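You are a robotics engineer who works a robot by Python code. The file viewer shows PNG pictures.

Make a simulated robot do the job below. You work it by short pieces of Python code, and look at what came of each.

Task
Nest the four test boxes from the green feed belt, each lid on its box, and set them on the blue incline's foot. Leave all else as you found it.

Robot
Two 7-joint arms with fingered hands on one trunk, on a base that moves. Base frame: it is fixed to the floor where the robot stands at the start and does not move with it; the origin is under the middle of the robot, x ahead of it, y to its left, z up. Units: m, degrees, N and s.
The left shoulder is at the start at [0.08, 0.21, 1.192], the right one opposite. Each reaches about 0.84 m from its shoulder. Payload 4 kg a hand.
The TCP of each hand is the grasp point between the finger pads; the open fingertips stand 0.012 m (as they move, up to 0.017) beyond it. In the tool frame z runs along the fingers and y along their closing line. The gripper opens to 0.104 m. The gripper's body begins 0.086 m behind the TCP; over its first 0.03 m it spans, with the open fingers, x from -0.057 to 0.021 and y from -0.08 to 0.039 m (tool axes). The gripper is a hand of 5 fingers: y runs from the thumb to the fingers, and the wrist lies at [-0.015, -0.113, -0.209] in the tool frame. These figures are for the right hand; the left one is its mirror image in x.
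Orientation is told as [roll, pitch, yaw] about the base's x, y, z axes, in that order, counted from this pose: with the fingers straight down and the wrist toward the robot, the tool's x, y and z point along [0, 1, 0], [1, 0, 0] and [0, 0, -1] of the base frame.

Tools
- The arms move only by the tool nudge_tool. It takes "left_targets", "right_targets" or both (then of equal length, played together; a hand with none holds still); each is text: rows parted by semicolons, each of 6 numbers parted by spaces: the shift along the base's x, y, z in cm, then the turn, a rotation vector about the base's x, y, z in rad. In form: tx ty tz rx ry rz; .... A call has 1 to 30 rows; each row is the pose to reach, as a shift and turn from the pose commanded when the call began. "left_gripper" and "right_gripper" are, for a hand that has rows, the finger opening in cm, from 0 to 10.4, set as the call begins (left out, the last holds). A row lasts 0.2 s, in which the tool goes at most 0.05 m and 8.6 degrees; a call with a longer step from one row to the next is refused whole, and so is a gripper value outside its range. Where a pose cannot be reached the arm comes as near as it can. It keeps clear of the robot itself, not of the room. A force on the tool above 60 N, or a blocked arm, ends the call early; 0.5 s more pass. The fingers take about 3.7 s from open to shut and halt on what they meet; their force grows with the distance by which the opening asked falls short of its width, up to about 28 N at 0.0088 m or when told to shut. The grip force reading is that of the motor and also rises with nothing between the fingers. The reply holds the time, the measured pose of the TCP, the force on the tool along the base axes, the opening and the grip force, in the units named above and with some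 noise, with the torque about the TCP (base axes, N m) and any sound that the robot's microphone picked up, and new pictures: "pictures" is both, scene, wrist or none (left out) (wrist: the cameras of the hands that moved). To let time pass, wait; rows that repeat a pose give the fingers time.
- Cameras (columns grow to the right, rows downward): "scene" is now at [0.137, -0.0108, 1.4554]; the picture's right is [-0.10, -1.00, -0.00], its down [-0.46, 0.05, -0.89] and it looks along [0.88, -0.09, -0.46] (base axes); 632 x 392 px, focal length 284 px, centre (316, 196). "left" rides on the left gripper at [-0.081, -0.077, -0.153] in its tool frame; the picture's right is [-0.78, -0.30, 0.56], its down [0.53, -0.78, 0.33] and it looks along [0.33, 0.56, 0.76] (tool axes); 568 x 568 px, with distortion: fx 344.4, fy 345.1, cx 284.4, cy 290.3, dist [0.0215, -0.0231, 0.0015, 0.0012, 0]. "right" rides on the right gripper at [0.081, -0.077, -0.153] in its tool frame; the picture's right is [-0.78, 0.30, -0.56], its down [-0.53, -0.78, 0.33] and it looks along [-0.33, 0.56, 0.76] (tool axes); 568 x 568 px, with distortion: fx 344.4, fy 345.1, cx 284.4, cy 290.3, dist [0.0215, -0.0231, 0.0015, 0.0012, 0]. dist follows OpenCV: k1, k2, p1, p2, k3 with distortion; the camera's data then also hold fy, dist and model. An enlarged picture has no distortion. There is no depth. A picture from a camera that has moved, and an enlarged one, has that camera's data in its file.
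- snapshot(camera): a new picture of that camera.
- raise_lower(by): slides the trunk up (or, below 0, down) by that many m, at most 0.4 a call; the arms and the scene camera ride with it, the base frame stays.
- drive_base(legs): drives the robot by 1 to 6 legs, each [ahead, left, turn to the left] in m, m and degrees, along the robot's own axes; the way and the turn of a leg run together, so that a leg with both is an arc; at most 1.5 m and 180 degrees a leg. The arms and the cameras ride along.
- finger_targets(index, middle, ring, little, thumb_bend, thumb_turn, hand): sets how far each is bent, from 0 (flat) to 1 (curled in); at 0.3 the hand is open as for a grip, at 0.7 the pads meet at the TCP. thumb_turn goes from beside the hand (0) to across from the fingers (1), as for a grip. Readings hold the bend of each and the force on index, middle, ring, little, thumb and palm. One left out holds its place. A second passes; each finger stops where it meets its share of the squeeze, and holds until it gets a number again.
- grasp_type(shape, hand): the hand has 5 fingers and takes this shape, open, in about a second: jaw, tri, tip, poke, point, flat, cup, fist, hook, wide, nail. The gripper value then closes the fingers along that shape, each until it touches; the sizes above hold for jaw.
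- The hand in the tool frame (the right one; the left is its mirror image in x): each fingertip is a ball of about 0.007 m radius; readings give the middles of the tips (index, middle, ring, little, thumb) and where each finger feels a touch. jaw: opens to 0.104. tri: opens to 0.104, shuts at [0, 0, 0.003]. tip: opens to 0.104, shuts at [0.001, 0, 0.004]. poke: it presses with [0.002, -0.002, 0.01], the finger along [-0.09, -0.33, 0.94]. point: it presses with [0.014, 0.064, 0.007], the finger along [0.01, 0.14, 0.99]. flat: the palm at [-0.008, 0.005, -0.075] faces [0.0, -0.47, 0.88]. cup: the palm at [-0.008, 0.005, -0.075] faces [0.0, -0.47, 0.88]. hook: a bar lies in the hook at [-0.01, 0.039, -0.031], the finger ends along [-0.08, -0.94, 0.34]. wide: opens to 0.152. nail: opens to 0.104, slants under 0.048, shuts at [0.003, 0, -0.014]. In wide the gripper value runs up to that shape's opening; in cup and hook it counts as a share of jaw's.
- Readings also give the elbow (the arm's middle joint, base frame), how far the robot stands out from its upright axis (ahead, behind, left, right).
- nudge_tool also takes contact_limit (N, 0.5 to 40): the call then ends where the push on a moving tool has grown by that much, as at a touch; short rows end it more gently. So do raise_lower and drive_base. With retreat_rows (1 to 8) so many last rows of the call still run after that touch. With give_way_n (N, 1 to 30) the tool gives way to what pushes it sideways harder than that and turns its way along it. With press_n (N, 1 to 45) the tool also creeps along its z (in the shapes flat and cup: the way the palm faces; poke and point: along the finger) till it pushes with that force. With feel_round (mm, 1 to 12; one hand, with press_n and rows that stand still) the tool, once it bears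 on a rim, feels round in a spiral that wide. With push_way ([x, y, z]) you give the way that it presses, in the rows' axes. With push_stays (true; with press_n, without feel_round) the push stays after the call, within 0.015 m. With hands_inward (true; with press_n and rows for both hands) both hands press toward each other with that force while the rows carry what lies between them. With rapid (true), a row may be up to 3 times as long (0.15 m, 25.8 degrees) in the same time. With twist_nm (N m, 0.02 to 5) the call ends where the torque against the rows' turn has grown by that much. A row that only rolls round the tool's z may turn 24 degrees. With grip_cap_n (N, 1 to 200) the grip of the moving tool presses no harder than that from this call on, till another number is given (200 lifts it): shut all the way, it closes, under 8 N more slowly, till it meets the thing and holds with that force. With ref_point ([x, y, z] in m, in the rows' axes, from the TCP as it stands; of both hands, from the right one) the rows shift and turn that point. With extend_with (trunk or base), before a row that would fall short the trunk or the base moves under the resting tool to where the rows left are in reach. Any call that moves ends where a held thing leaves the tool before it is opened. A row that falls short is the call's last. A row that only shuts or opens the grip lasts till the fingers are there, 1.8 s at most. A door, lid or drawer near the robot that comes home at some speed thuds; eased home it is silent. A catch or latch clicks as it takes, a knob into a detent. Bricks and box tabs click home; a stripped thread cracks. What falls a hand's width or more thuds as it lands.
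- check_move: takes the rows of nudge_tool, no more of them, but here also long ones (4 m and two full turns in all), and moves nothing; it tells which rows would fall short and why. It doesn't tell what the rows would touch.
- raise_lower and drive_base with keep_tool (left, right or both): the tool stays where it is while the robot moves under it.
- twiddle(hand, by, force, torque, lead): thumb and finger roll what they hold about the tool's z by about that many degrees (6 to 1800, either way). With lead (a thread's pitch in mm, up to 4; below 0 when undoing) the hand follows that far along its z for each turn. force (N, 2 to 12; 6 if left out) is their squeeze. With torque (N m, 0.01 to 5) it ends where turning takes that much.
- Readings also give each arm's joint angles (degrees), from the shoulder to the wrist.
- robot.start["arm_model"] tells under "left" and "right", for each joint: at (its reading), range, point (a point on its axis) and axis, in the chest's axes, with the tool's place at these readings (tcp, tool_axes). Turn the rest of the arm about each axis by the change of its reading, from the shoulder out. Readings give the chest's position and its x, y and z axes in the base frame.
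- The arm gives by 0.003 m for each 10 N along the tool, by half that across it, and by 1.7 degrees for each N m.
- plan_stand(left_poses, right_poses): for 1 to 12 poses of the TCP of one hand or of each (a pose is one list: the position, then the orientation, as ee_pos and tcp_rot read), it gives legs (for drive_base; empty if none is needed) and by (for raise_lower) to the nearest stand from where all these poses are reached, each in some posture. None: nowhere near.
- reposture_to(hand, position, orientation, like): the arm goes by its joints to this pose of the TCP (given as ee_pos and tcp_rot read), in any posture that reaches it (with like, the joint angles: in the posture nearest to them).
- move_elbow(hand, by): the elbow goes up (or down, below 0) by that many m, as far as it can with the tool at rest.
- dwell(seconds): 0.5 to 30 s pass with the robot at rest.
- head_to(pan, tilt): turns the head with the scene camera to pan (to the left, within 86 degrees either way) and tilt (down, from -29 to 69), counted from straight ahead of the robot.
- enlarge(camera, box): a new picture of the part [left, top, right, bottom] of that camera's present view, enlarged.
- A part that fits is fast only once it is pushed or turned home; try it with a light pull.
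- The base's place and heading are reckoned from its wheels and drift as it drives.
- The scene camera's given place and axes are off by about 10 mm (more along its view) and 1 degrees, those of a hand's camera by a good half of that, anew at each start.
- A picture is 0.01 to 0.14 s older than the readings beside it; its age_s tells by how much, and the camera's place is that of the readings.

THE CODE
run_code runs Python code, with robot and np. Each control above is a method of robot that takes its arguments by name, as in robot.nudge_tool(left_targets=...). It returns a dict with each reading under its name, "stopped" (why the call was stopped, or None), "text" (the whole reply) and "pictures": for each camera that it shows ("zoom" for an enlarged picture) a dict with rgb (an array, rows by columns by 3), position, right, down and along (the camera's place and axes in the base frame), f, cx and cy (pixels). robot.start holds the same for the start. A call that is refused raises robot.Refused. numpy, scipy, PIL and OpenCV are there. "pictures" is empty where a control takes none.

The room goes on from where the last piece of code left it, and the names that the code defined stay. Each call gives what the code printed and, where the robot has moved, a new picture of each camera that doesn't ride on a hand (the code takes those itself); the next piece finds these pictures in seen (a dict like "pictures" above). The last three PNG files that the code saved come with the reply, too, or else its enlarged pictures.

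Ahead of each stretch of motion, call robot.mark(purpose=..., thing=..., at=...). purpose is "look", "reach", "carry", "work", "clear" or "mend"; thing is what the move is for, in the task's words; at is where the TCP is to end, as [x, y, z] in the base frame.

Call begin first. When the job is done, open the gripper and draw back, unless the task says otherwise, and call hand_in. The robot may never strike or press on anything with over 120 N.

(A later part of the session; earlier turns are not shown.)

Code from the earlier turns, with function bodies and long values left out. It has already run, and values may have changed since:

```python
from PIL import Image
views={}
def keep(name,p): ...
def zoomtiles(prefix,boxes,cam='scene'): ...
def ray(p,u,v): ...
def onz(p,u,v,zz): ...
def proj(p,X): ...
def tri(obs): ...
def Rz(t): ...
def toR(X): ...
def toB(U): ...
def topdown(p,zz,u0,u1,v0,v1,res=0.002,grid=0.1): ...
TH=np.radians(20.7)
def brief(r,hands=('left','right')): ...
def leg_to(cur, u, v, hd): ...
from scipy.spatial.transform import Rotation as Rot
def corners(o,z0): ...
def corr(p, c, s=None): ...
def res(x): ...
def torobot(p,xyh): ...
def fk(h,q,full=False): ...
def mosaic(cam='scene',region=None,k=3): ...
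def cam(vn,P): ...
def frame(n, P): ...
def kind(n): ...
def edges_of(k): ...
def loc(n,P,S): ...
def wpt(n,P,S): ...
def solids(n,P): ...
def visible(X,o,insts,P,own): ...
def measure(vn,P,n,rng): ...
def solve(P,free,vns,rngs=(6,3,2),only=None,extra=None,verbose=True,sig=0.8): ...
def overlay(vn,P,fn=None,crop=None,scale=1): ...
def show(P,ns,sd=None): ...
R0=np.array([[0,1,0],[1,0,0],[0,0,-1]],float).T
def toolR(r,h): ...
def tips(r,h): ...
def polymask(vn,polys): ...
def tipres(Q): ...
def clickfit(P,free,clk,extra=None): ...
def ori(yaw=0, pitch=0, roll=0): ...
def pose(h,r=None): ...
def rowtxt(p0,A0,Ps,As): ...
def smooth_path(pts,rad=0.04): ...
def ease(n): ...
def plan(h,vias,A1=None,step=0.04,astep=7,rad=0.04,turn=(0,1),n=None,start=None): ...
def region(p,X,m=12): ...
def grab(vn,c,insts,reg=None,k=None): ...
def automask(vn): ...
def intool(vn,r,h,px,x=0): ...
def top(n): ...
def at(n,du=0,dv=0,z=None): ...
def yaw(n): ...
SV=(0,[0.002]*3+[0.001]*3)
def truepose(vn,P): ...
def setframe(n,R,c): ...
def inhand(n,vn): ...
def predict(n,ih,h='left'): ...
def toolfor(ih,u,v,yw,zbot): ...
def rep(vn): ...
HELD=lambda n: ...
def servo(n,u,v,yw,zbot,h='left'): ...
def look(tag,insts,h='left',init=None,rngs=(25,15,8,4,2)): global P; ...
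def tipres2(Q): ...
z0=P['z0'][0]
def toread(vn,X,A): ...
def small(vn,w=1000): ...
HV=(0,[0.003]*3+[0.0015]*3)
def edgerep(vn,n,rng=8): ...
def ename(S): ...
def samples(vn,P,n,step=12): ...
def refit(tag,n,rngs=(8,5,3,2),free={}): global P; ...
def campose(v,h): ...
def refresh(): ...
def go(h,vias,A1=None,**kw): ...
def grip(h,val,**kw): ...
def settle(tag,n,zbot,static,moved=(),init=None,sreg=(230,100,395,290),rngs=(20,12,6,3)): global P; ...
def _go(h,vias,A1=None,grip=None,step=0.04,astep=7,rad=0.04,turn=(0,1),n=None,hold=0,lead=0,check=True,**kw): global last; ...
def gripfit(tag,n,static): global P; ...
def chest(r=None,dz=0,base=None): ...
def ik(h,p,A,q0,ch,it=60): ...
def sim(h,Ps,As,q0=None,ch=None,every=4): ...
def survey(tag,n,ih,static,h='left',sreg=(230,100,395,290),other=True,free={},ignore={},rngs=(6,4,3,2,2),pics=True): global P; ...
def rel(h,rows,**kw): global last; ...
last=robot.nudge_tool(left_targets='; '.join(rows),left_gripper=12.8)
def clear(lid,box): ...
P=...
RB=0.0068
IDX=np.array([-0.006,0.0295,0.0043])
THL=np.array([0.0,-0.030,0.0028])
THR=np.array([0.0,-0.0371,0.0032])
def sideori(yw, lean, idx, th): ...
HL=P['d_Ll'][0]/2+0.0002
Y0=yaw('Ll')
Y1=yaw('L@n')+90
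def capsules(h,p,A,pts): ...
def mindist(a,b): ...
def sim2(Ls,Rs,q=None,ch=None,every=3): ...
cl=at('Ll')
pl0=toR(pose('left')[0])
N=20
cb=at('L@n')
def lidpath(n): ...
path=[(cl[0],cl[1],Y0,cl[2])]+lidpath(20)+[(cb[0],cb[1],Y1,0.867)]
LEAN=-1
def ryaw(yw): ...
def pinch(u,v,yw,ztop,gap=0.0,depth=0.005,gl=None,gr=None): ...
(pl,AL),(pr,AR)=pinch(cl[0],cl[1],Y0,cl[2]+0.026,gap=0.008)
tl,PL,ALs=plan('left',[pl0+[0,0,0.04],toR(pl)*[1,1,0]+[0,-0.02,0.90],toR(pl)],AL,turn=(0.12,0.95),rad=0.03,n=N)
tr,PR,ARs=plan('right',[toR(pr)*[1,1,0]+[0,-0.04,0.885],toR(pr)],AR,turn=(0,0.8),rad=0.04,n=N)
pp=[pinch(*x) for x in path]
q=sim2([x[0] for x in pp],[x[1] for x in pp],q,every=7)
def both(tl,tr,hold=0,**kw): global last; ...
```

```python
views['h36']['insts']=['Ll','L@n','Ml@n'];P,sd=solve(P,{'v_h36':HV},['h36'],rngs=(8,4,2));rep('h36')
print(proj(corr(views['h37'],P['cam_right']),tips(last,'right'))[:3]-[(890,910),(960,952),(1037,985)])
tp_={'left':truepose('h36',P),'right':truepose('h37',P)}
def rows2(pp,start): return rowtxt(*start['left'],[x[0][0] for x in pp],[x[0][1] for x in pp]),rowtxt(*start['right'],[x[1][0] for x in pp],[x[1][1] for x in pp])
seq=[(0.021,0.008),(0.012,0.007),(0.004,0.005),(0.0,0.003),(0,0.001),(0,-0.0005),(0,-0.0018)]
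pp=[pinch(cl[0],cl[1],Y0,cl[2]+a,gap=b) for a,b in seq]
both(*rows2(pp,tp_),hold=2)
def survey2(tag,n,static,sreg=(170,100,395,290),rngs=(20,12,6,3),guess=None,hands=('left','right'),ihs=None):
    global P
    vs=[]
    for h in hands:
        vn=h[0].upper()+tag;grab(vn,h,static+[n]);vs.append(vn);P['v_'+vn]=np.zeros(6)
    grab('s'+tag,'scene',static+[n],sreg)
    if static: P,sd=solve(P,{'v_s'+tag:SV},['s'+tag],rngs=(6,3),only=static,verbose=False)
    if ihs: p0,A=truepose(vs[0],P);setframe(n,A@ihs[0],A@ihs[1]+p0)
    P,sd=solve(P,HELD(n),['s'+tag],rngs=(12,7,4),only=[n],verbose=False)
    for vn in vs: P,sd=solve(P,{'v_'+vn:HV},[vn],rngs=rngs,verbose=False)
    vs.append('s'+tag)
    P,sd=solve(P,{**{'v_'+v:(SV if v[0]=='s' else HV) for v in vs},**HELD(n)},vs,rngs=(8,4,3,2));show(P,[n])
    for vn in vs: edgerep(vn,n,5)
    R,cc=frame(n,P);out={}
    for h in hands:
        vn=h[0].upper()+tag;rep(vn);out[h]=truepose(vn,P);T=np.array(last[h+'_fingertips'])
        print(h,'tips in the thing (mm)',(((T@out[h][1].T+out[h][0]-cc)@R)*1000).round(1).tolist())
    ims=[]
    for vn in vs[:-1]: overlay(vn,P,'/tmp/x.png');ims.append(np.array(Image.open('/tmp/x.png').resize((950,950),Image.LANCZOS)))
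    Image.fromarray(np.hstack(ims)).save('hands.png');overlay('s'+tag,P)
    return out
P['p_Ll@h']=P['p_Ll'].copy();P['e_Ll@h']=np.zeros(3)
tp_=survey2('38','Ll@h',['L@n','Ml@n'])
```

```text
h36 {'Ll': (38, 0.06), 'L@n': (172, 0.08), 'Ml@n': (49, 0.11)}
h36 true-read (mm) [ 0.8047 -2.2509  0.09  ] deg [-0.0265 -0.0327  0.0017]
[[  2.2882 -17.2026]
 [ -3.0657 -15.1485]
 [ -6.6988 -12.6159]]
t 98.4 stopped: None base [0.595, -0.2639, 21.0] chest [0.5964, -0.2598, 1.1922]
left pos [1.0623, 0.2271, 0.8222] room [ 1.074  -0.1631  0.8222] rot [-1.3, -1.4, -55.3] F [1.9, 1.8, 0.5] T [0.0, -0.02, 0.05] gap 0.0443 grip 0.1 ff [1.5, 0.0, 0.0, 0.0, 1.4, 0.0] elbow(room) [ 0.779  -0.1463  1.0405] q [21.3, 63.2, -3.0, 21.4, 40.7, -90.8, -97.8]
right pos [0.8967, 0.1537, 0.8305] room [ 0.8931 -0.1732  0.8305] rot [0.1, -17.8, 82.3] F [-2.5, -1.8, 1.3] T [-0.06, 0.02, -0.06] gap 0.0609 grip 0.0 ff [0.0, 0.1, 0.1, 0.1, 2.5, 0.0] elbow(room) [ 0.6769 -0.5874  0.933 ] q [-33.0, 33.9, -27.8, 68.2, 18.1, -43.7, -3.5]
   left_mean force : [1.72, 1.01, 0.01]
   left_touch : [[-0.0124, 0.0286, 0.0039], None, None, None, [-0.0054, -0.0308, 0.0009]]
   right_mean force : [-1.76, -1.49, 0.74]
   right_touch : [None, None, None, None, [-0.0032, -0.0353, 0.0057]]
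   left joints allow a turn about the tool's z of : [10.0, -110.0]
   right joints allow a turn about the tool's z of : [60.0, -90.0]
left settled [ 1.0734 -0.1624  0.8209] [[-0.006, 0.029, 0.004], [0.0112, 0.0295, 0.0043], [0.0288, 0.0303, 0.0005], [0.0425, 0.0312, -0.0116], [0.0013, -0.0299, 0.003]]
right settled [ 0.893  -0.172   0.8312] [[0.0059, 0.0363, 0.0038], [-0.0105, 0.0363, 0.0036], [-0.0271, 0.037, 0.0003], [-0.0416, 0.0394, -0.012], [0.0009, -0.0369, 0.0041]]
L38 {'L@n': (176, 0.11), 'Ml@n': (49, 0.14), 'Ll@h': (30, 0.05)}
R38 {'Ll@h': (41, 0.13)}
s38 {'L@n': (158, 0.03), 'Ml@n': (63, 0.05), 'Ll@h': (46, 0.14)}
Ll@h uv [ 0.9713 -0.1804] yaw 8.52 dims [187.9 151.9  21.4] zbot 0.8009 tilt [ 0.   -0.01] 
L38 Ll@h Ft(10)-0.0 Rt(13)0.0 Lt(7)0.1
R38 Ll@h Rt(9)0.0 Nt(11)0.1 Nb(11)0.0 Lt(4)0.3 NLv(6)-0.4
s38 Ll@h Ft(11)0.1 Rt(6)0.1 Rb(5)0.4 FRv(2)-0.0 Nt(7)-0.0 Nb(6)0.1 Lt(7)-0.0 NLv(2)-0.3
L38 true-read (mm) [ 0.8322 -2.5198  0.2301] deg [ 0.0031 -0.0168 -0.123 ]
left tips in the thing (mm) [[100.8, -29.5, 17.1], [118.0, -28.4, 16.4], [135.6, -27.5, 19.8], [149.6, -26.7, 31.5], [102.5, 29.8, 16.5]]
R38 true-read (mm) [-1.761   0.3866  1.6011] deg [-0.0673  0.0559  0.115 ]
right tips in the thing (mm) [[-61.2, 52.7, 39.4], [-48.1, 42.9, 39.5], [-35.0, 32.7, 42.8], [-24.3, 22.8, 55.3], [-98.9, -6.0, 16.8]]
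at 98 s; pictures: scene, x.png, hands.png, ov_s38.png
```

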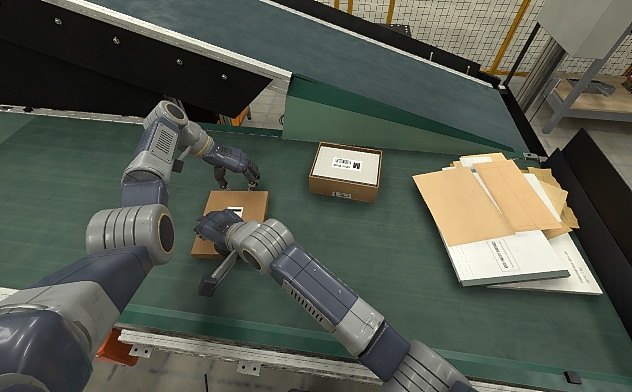

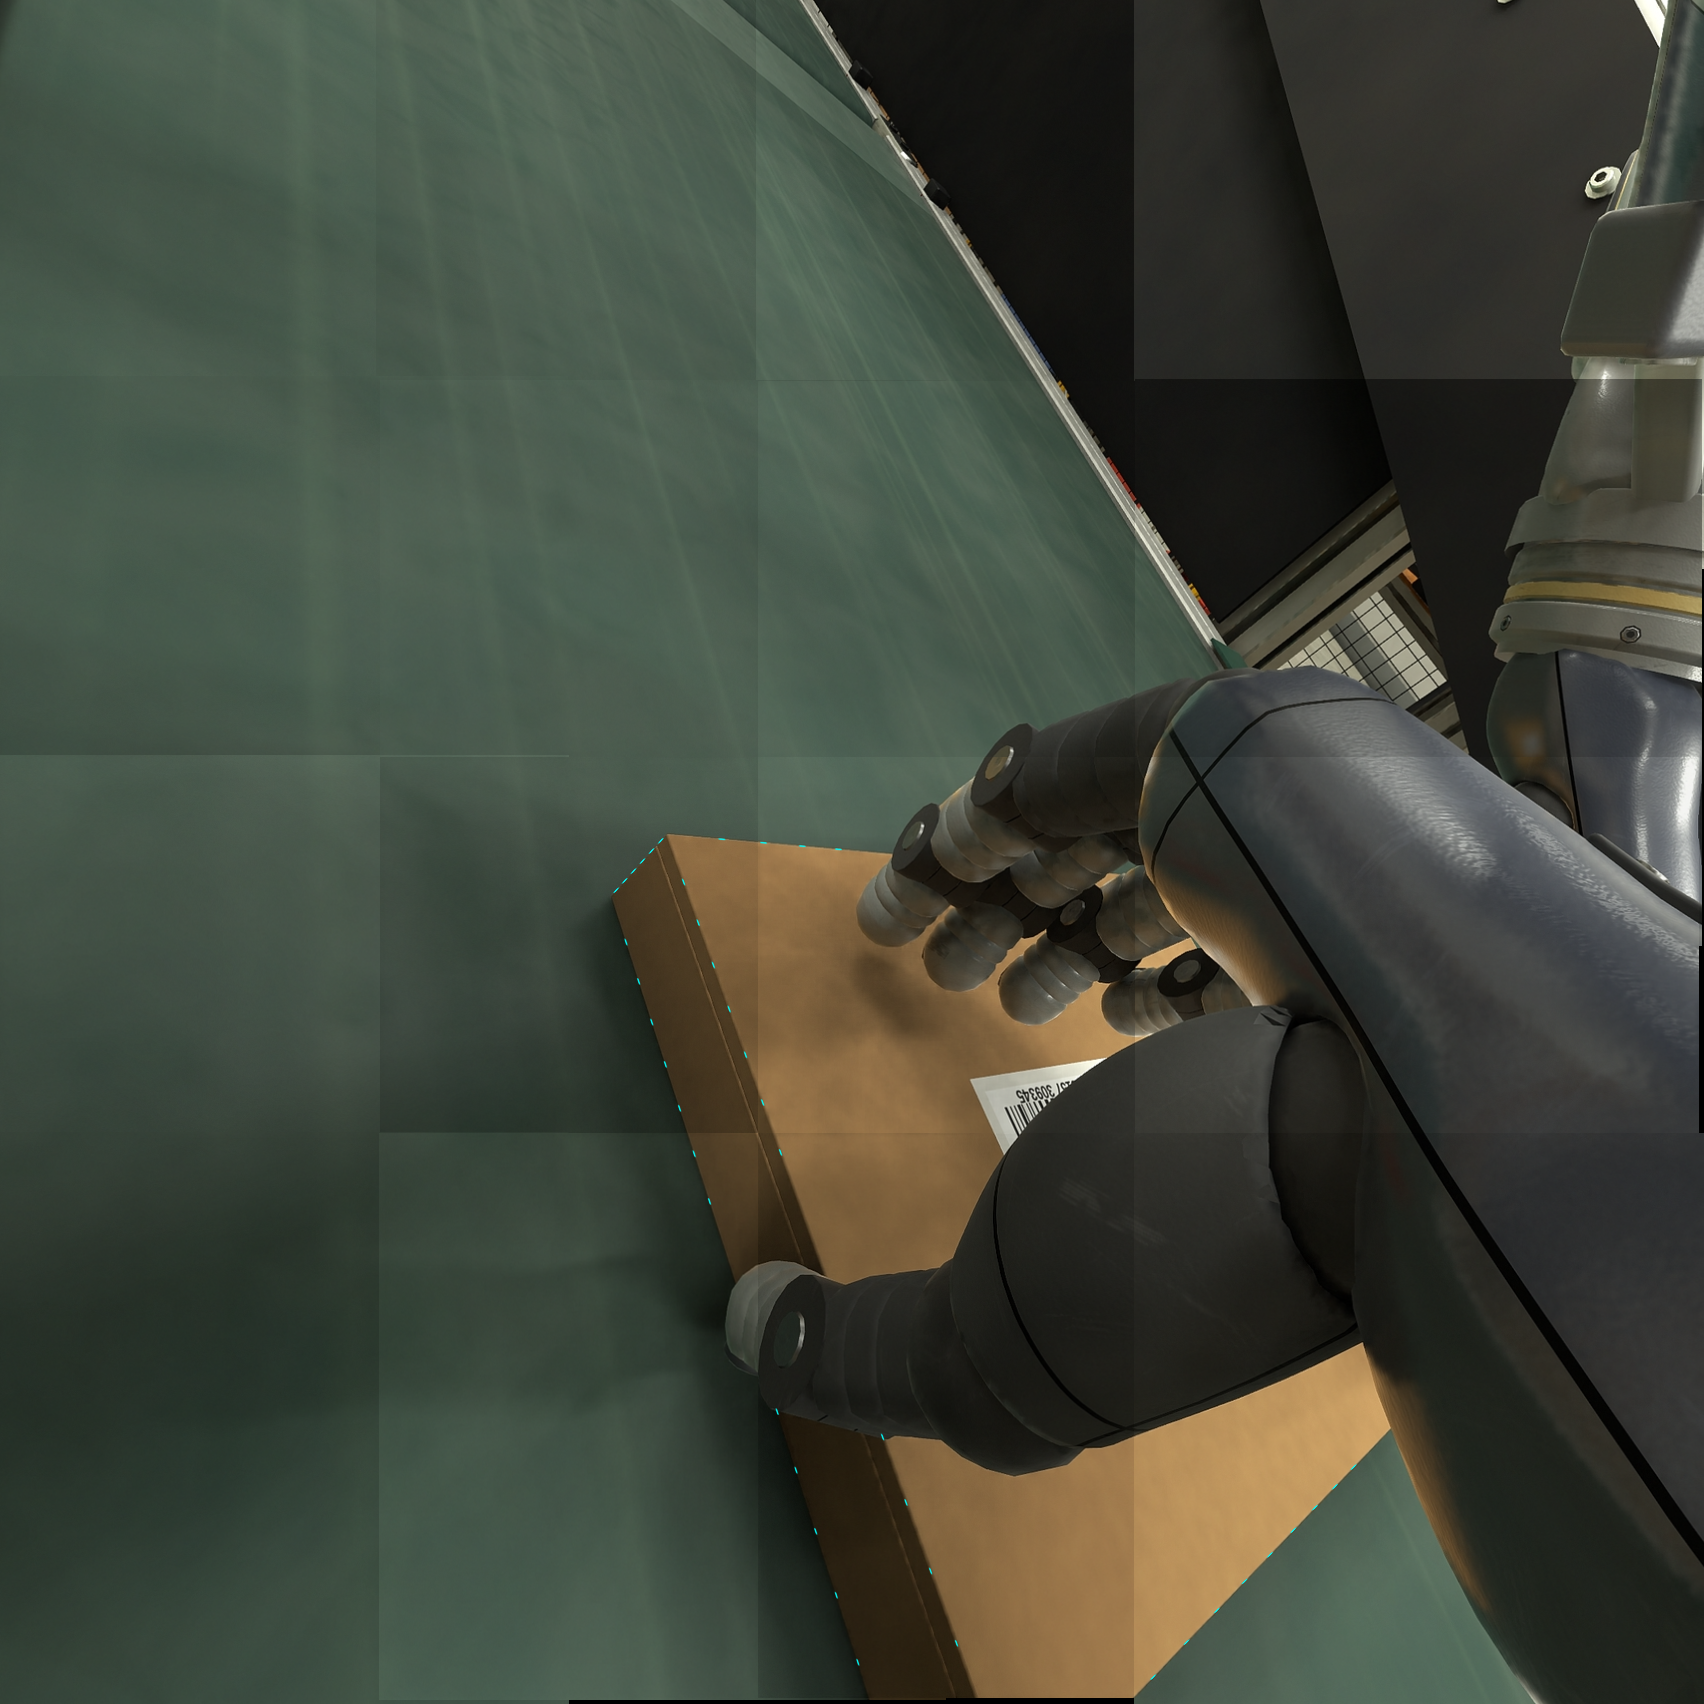

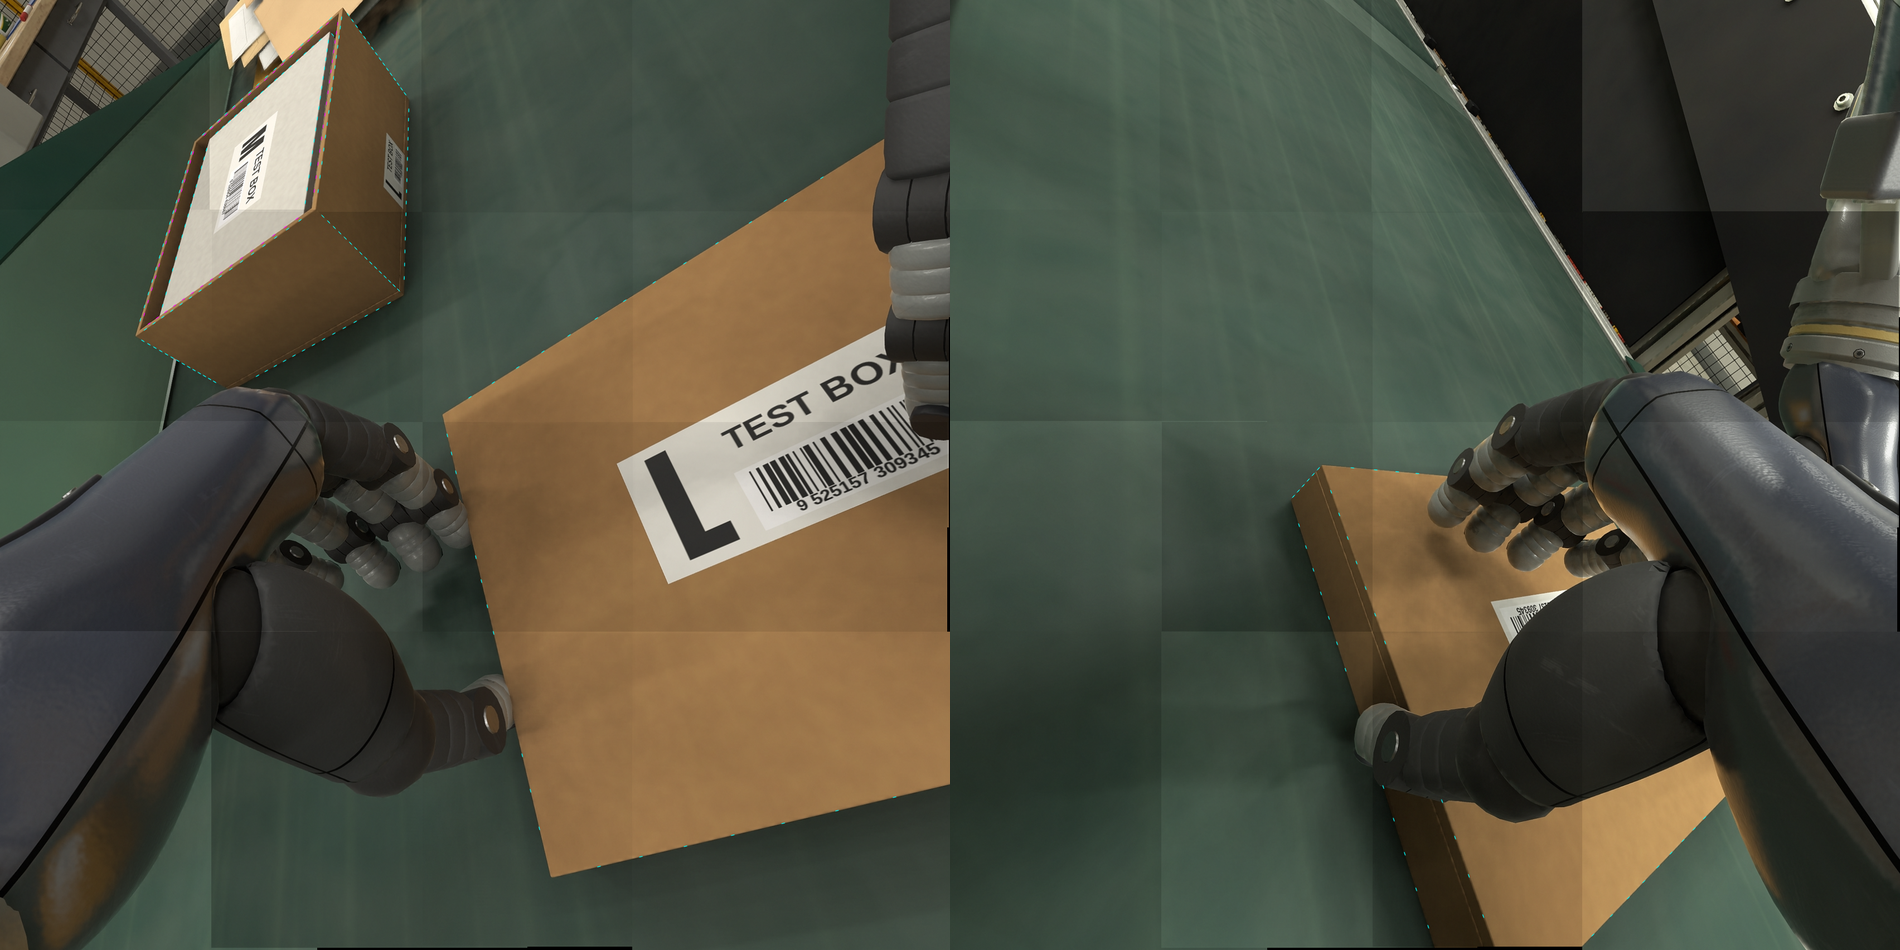

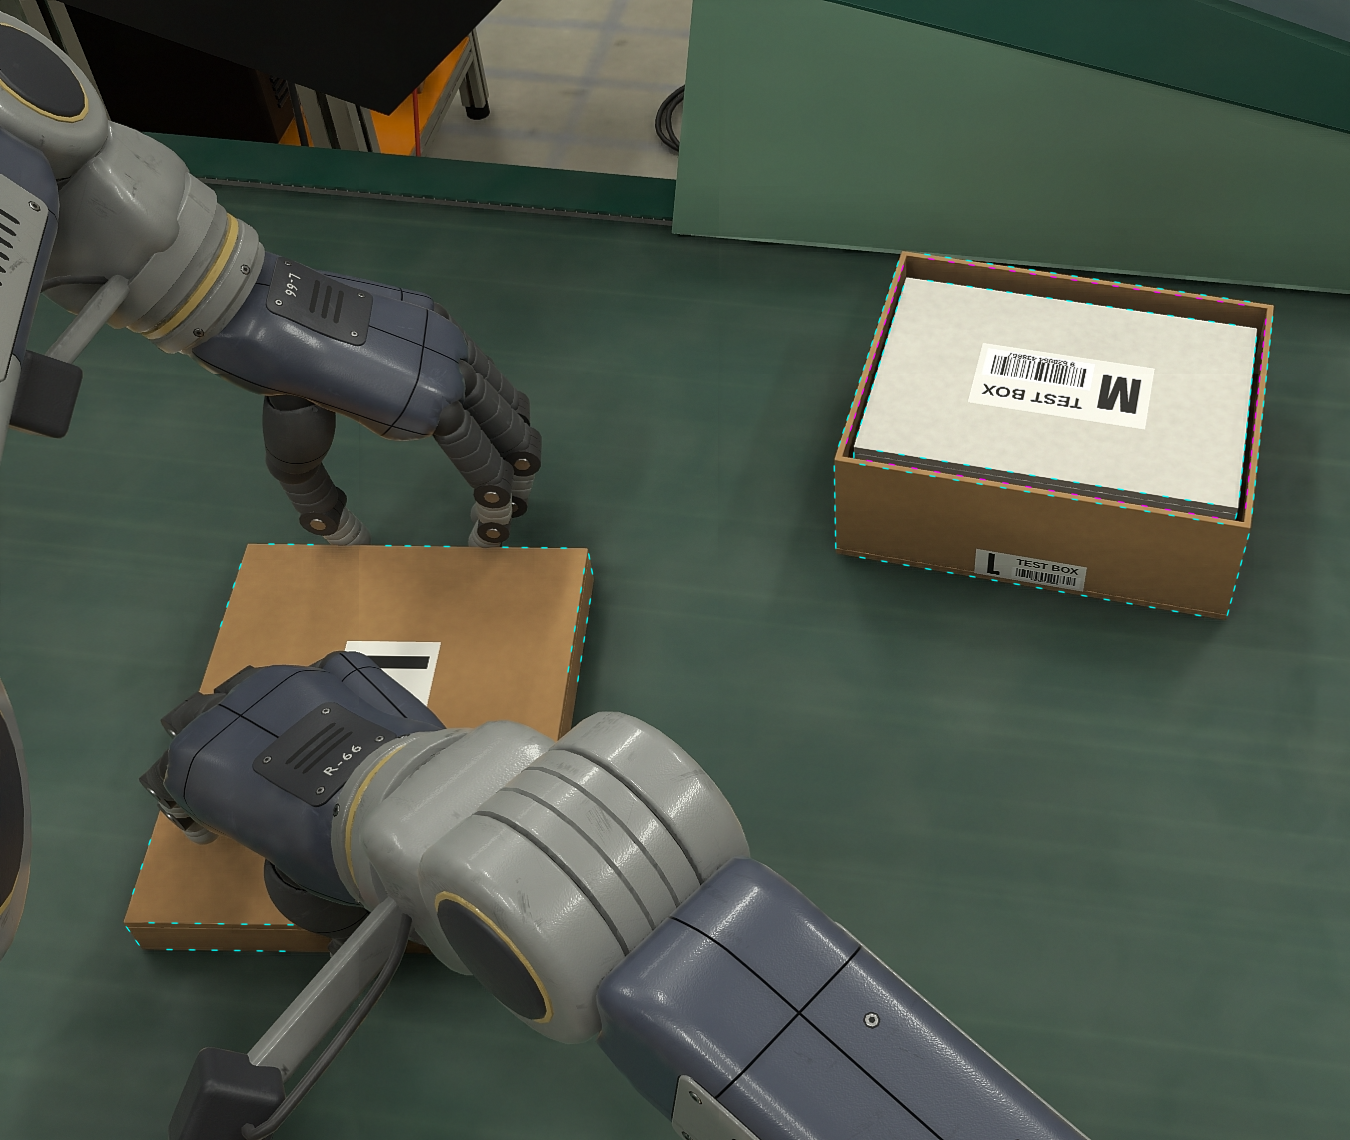

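```python
G=-0.003
cur=pinch(cl[0],cl[1],Y0,cl[2],gap=-0.0018);st={'left':cur[0],'right':cur[1]}
mid=np.array([0.995,-0.275,0.897]);Ym=Y0+0.42*(Y1-Y0)
def seg(pts,ya,yb,n,w0=0.0,w1=1.0,rad=0.04):
    pts,s=smooth_path(pts,rad);out=[]
    for e in ease(n):
        p=[np.interp(e*s[-1],s,pts[:,i]) for i in range(3)];out.append((*p[:2],ya+(yb-ya)*np.clip((e-w0)/(w1-w0),0,1),p[2]))
    return out
pp=[pinch(cl[0],cl[1],Y0,cl[2],gap=G)]+[pinch(*x,gap=G) for x in seg([cl,cl+[0,0,0.035],mid],Y0,Ym,12,0.15)]
sim2([x[0] for x in pp],[x[1] for x in pp],every=6)
robot.mark(purpose='carry',thing='lid of test box L onto its box',at=pinch(cb[0],cb[1],Y1,0.867)[0][0].tolist())
both(*rows2(pp,st),hold=0)
st={'left':pp[-1][0],'right':pp[-1][1]}
P['p_Ll@h']=np.array([mid[0]-0.001,mid[1],np.radians(Ym)]);P['e_Ll@h']=np.array([mid[2]-0.0214-z0,0,0])
tp_=survey2('39','Ll@h',['L@n','Ml@n'])
```

```text
0 L e0.000 [ 21.  62.  -3.  24.  41. -91. -97.] [ 0.78 -0.15  1.03] | R e0.000 [-33.  34. -28.  68.  19. -43.  -4.] [ 0.68 -0.59  0.93] gap 0.036
6 L e0.000 [ 20.  55.  -1.  46.  39. -94. -76.] [ 0.76 -0.16  1.  ] | R e0.000 [-26.  31. -26.  82.  20. -55.  -7.] [ 0.68 -0.61  0.93] gap 0.046
12 L e0.000 [ 16.  46.  -0.  66.  33. -91. -52.] [ 0.74 -0.19  0.97] | R e0.000 [-15.  28. -23.  91.  26. -63. -15.] [ 0.67 -0.64  0.92] gap 0.070
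min gap 0.024
t 101.5 stopped: None base [0.595, -0.2639, 21.0] chest [0.5955, -0.2605, 1.1915]
left pos [1.076, 0.1866, 0.8966] room [ 1.0725 -0.2058  0.8966] rot [-1.2, -1.3, -22.0] F [0.9, 4.4, 0.0] T [0.02, 0.01, -0.08] gap 0.0433 grip 0.1 ff [1.7, 0.1, 0.1, 0.0, 3.3, 0.1] elbow(room) [ 0.7354 -0.1832  0.9723] q [17.1, 46.7, -1.9, 66.0, 33.9, -90.7, -51.1]
right pos [0.9958, 0.0386, 0.9053] room [ 0.9452 -0.3159  0.9053] rot [0.2, -17.7, 76.8] F [-1.6, -5.1, -1.1] T [-0.07, 0.05, 0.0] gap 0.0577 grip 0.0 ff [0.0, 0.0, 0.0, 0.0, 5.1, 0.0] elbow(room) [ 0.6633 -0.6415  0.9199] q [-14.6, 27.7, -22.8, 91.4, 25.9, -63.6, -15.4]
   left_touch : [[-0.0119, 0.0291, 0.0022], None, None, None, [-0.006, -0.031, 0.0023]]
   right_touch : [None, None, None, None, [-0.0015, -0.0318, 0.0032]]
   left joints allow a turn about the tool's z of : [60.0, -170.0]
   right joints allow a turn about the tool's z of : [200.0, -170.0]
left settled [ 1.0711 -0.2044  0.8966] [[-0.006, 0.029, 0.004], [0.0112, 0.0295, 0.0043], [0.0288, 0.0303, 0.0005], [0.0425, 0.0312, -0.0116], [0.0003, -0.0303, 0.0031]]
right settled [ 0.9441 -0.3151  0.9055] [[0.0059, 0.0363, 0.0038], [-0.0105, 0.0363, 0.0036], [-0.0271, 0.037, 0.0003], [-0.0416, 0.0394, -0.012], [-0.0006, -0.037, 0.0033]]
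L39 {'L@n': (165, 0.08), 'Ml@n': (50, 0.14), 'Ll@h': (27, 0.12)}
R39 {'L@n': (17, 0.05), 'Ml@n': (7, 0.3), 'Ll@h': (55, 0.09)}
s39 {'L@n': (90, 0.05), 'Ml@n': (44, 0.08), 'Ll@h': (55, 0.11)}
Ll@h uv [ 0.9946 -0.2757] yaw 41.81 dims [187.9 151.9  21.4] zbot 0.8759 tilt [-0.05 -0.52] 
L39 Ll@h Ft(10)0.0 Rt(10)-0.0 Lt(7)0.0
R39 Ll@h Ft(4)0.1 Rt(1)0.6 Nt(8)0.0 Nb(11)0.2 NRv(8)-0.2 Lt(16)-0.1 NLv(7)0.1
s39 Ll@h Ft(11)-0.0 FLv(3)-0.0 Rt(2)0.1 Nt(3)-0.0 Nb(2)0.1 Lt(16)-0.0 Lb(16)0.3 NLv(2)0.9
L39 true-read (mm) [ 0.9285 -2.0543  0.427 ] deg [-0.1062 -0.0359 -0.0273]
left tips in the thing (mm) [[100.6, -29.6, 17.1], [117.8, -28.5, 16.4], [135.5, -27.6, 19.7], [149.5, -27.0, 31.5], [101.3, 30.0, 16.9]]
R39 true-read (mm) [-1.174   0.5632  1.1128] deg [-0.025   0.0864  0.1014]
right tips in the thing (mm) [[-31.0, 19.8, 38.5], [-27.0, 4.0, 38.5], [-23.1, -12.2, 41.7], [-20.8, -26.8, 54.0], [-97.3, -3.8, 16.9]]
at 101 s; pictures: scene, x.png, hands.png, ov_s39.png
```

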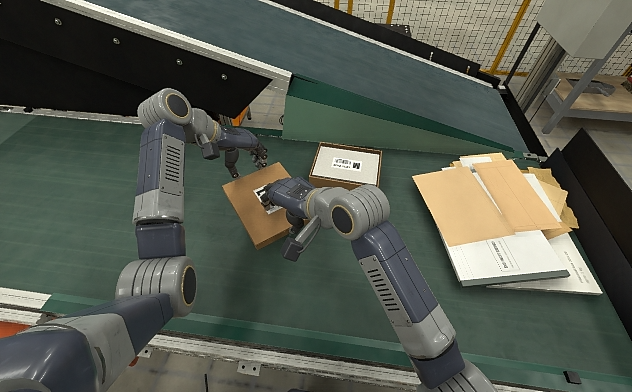

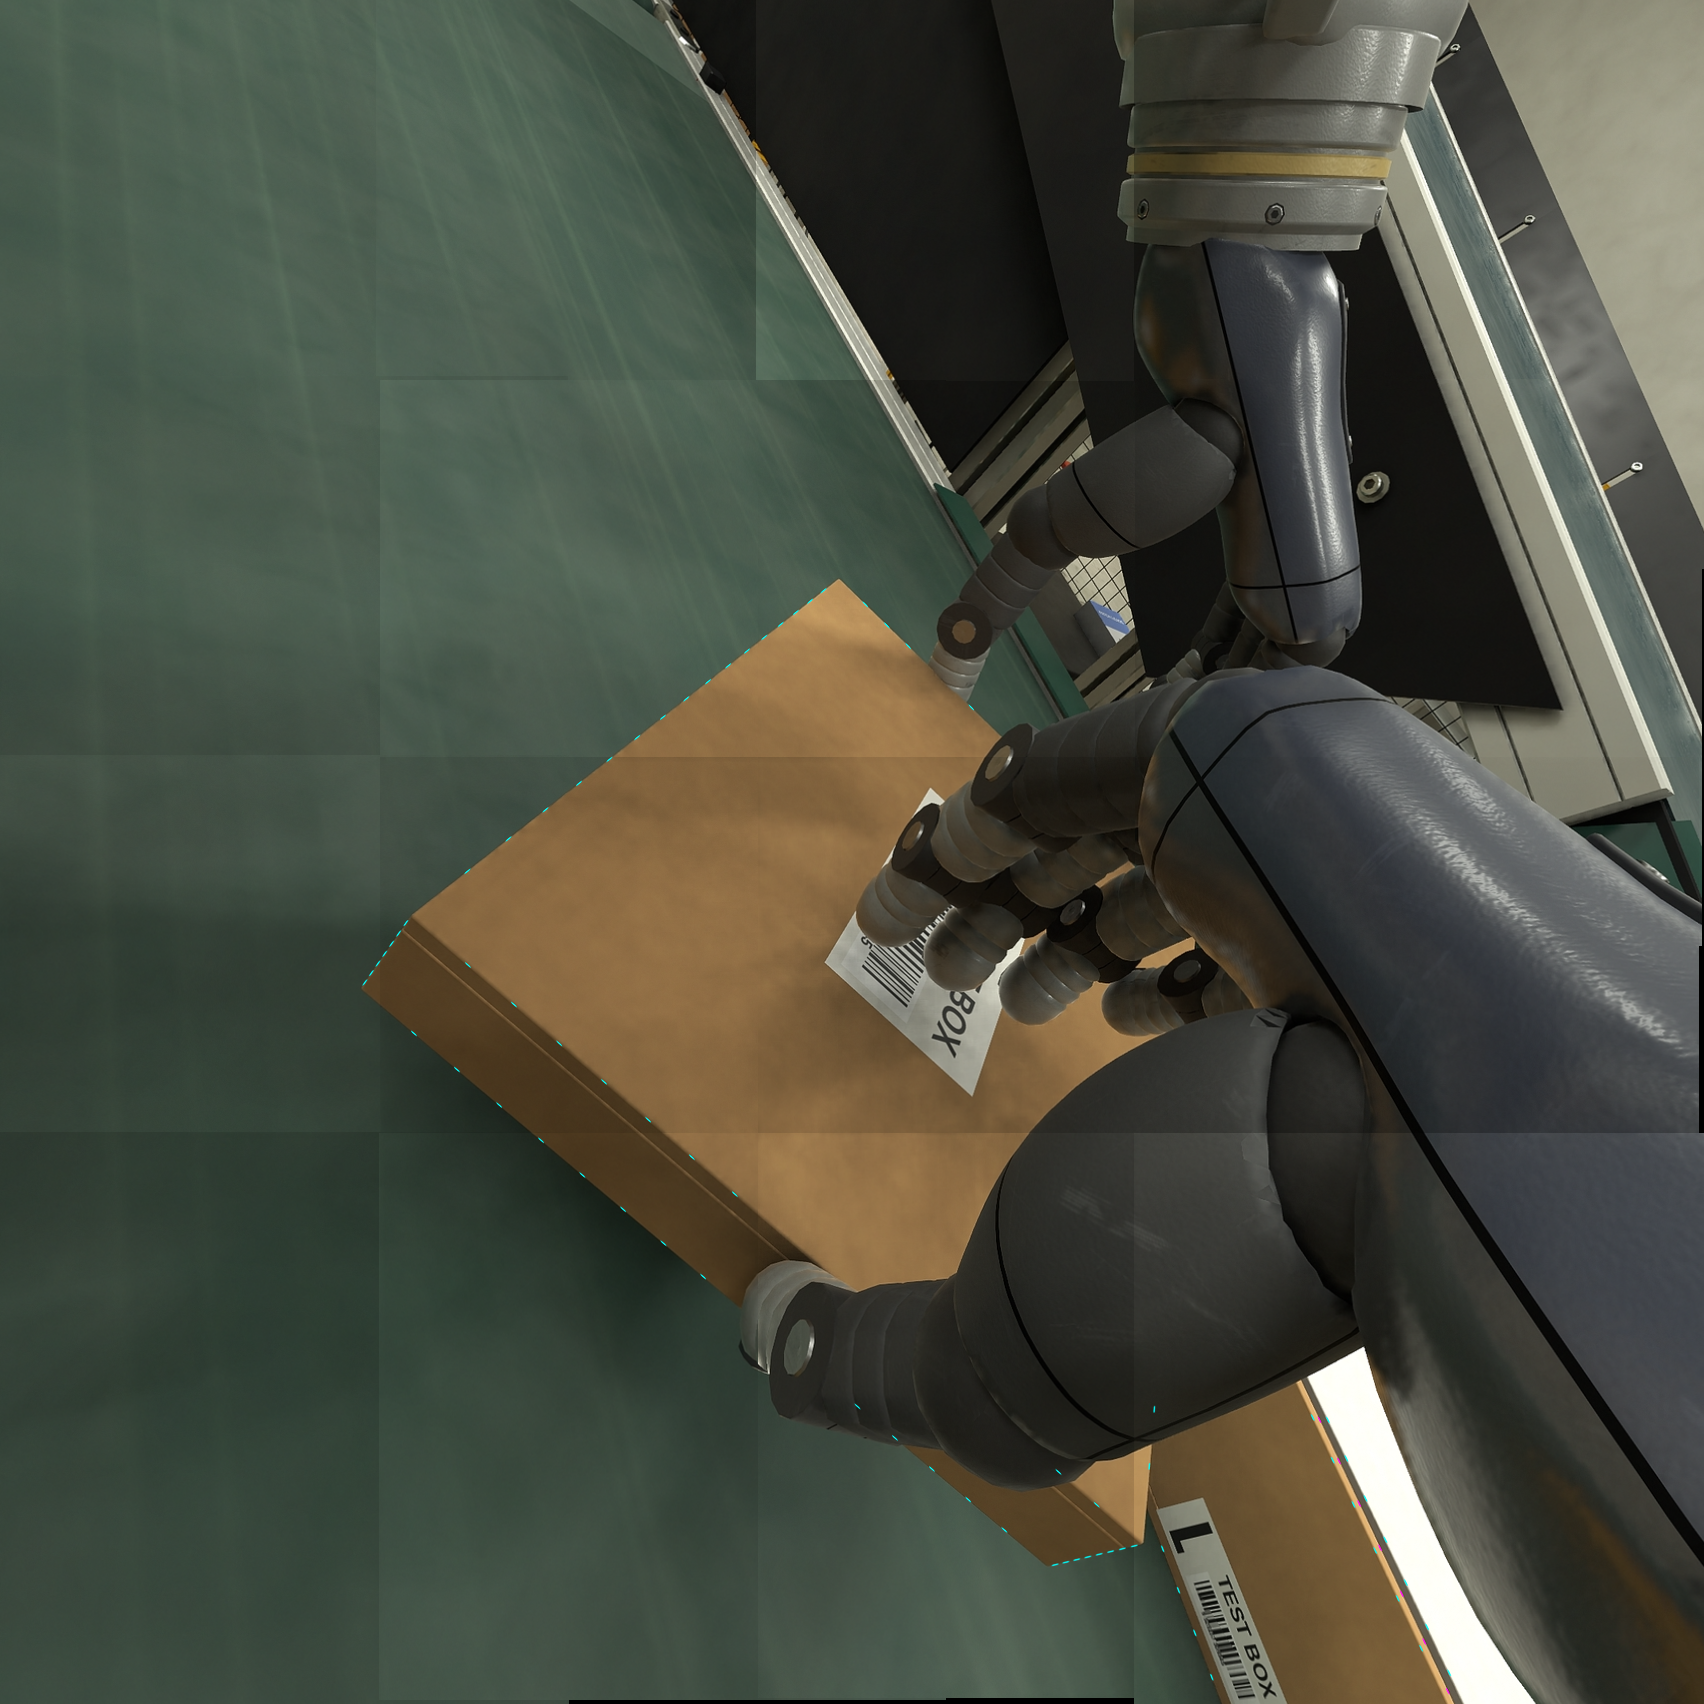

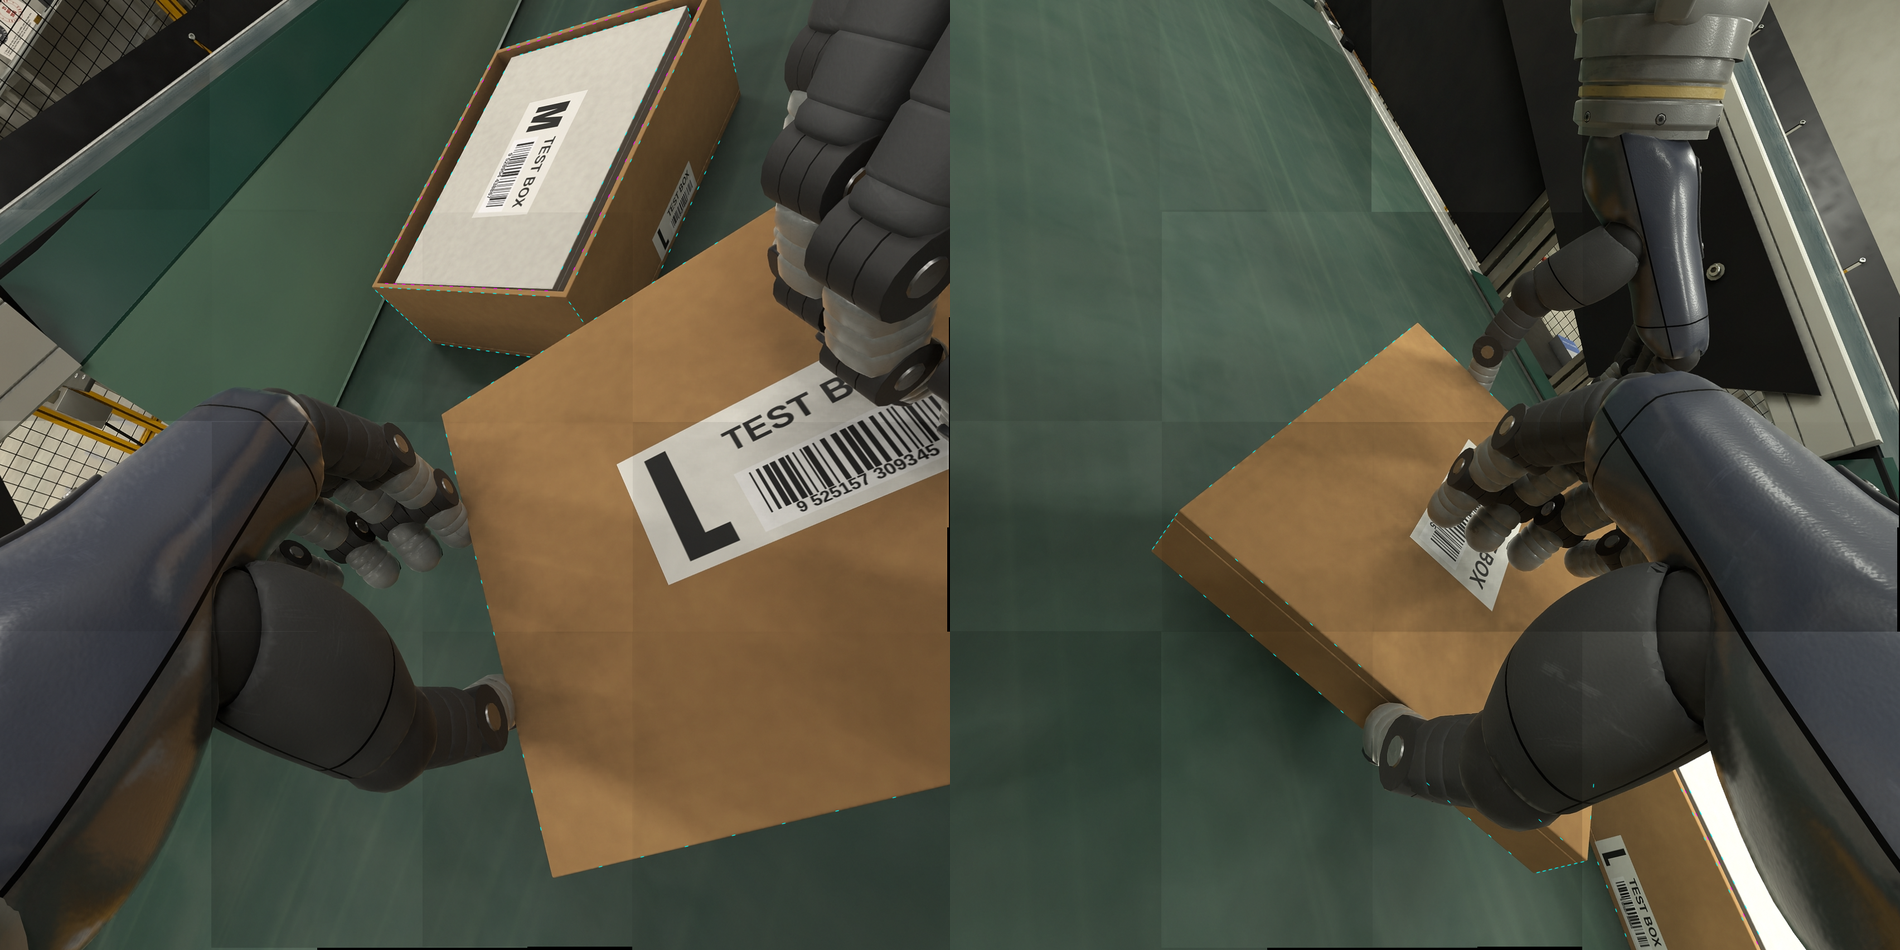

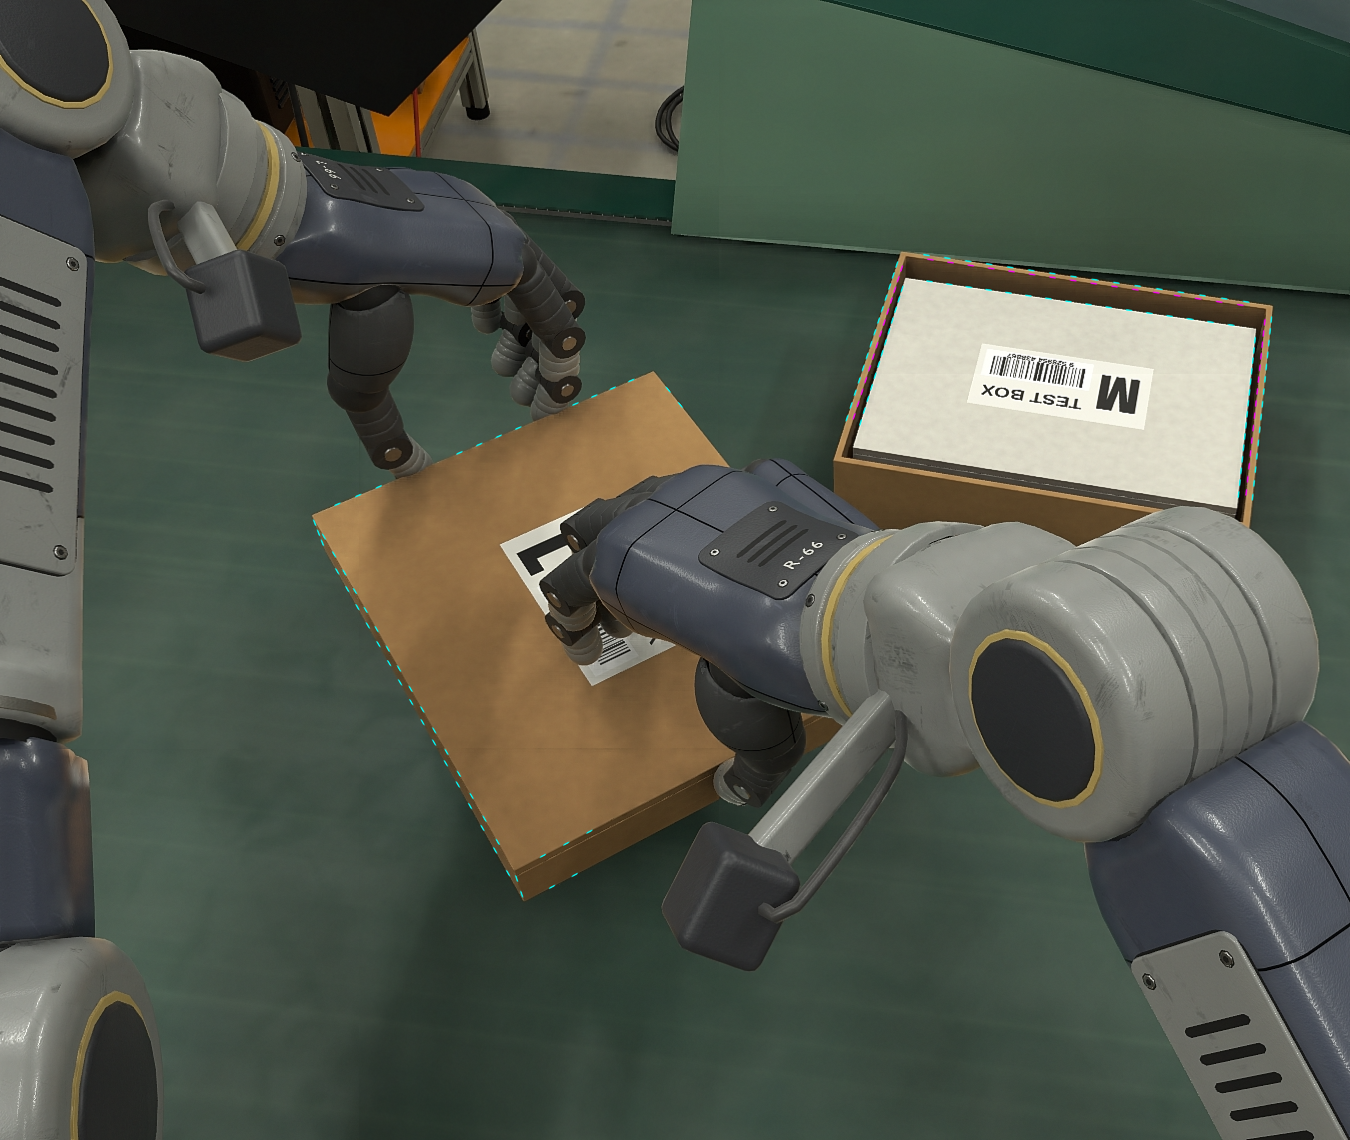

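```python
import inspect
print(mid, Ym, Y0, Y1, G, cb, cl)
print({k:(np.round(toR(v[0]),4)) for k,v in st.items()})
print([k for k in P])
```

```text
[ 0.995 -0.275  0.897] 41.37732429721775 8.423514032651127 86.88496704352404 -0.003 [ 1.176  -0.4414  0.8632] [ 0.9724 -0.1803  0.8223]
{'left': array([ 1.0707, -0.2081,  0.8955]), 'right': array([ 0.9426, -0.3136,  0.9065])}
['z0', 'wall', 'cam_scene', 'cam_left', 'cam_right', 'st_0', 'st_3', 'p_XS', 'd_XS', 'p_Sl', 'd_Sl', 'p_Ll', 'd_Ll', 'p_Ml', 'd_Ml', 'p_S', 'd_S', 'p_M', 'd_M', 'p_L', 'd_L', 'v_m3b', 'v_m0b', 'v_m4b', 'v_hl4', 'v_hr4', 'v_hl5', 'v_m5b', 'p_M@h', 'e_M@h', 'v_hl6', 'v_m6b', 'v_h7', 'v_s7', 'v_o7', 'v_h8', 'v_s8', 'v_o8', 'p_M@n', 'p_L@n', 'e_M@n', 'v_h9', 'v_s9', 'v_o9', 'v_h10', 'p_M@7', 'e_M@7', 'v_s10', 'p_S@h', 'e_S@h', 'v_h11', 'v_h12', 'v_s12', 'v_o12', 'd_S@h', 'v_h13', 'v_s13', 'v_o13', 'v_h14', 'v_s14', 'v_o14', 'p_S@n', 'e_S@n', 'v_h15', 'v_s15', 'v_o15', 'v_h16', 'v_s16', 'v_o16', 'p_XS@h', 'e_XS@h', 'v_h17', 'v_h18', 'v_s18', 'v_o18', 'v_h19', 'v_s19', 'v_o19', 'p_XS@n', 'e_XS@n', 'v_h20', 'v_s20', 'v_o20', 'v_h21', 'v_s21', 'v_h22', 'p_Sl@h', 'e_Sl@h', 'v_h23', 'd_Sl@h', 'v_h24', 'v_s24', 'v_o24', 'p_Sl@g', 'e_Sl@g', 'v_h25', 'v_s25', 'v_o25', 'v_h26', 'v_s26', 'v_o26', 'p_Sl@n', 'e_Sl@n', 'v_h27', 'v_s27', 'v_o27', 'v_h28', 'v_h29', 'p_Ml@h', 'e_Ml@h', 'v_h30', 'v_h31', 'v_s31', 'v_o31', 'v_h32', 'v_s32', 'v_o32', 'v_h33', 'v_s33', 'v_o33', 'v_h34', 'v_s34', 'v_o34', 'p_Ml@n', 'e_Ml@n', 'v_h35', 'v_s35', 'v_o35', 'v_h36', 'v_h37', 'p_Ll@h', 'e_Ll@h', 'v_L38', 'v_R38', 'v_s38', 'v_L39', 'v_R39', 'v_s39']
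at 101 s; pictures: none, as the robot has not moved
```

```python
robot.mark(purpose='carry',thing='lid of test box L onto its box',at=toB([cb[0],cb[1],0.893]).tolist())
pp=[pinch(*x,gap=G) for x in seg([mid,[1.05,-0.38,0.903],[cb[0],cb[1],0.903],[cb[0],cb[1],0.893]],Ym,Y1,14,0,0.7)]
both(*rows2(pp,st),hold=1)
st={'left':pp[-1][0],'right':pp[-1][1]};cur=[cb[0],cb[1],Y1,0.893]
print(P['p_Ll@h'],P['e_Ll@h'])
P['p_Ll@h']=P['p_Ll@h'].copy();P['e_Ll@h']=P['e_Ll@h'].copy()
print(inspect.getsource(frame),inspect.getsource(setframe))
```

```text
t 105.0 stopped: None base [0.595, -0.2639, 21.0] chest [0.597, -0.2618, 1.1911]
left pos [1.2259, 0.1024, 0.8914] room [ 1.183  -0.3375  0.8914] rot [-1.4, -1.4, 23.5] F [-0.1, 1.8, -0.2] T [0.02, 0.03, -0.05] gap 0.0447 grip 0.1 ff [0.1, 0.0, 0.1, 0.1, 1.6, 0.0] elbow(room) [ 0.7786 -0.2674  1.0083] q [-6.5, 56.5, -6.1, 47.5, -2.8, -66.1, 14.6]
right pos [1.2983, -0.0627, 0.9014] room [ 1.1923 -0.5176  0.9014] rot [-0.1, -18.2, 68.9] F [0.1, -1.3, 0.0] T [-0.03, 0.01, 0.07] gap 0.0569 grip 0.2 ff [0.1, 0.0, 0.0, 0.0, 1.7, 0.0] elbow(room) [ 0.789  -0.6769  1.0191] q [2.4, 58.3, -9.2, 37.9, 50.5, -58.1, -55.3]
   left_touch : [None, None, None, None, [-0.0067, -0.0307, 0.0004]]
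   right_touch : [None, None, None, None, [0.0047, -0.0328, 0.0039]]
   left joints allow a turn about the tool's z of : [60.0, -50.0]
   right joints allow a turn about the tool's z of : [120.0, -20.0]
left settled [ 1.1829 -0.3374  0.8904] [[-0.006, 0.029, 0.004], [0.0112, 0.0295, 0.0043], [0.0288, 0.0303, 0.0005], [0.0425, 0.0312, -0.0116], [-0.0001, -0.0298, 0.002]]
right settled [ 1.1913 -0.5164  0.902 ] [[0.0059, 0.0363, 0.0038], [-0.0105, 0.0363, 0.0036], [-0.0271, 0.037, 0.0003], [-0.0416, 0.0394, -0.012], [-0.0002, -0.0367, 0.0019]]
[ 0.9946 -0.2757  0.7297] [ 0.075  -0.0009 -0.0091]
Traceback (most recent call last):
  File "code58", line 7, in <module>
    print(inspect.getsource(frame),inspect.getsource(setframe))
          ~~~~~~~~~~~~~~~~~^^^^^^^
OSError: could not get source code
at 105 s; pictures: scene
```

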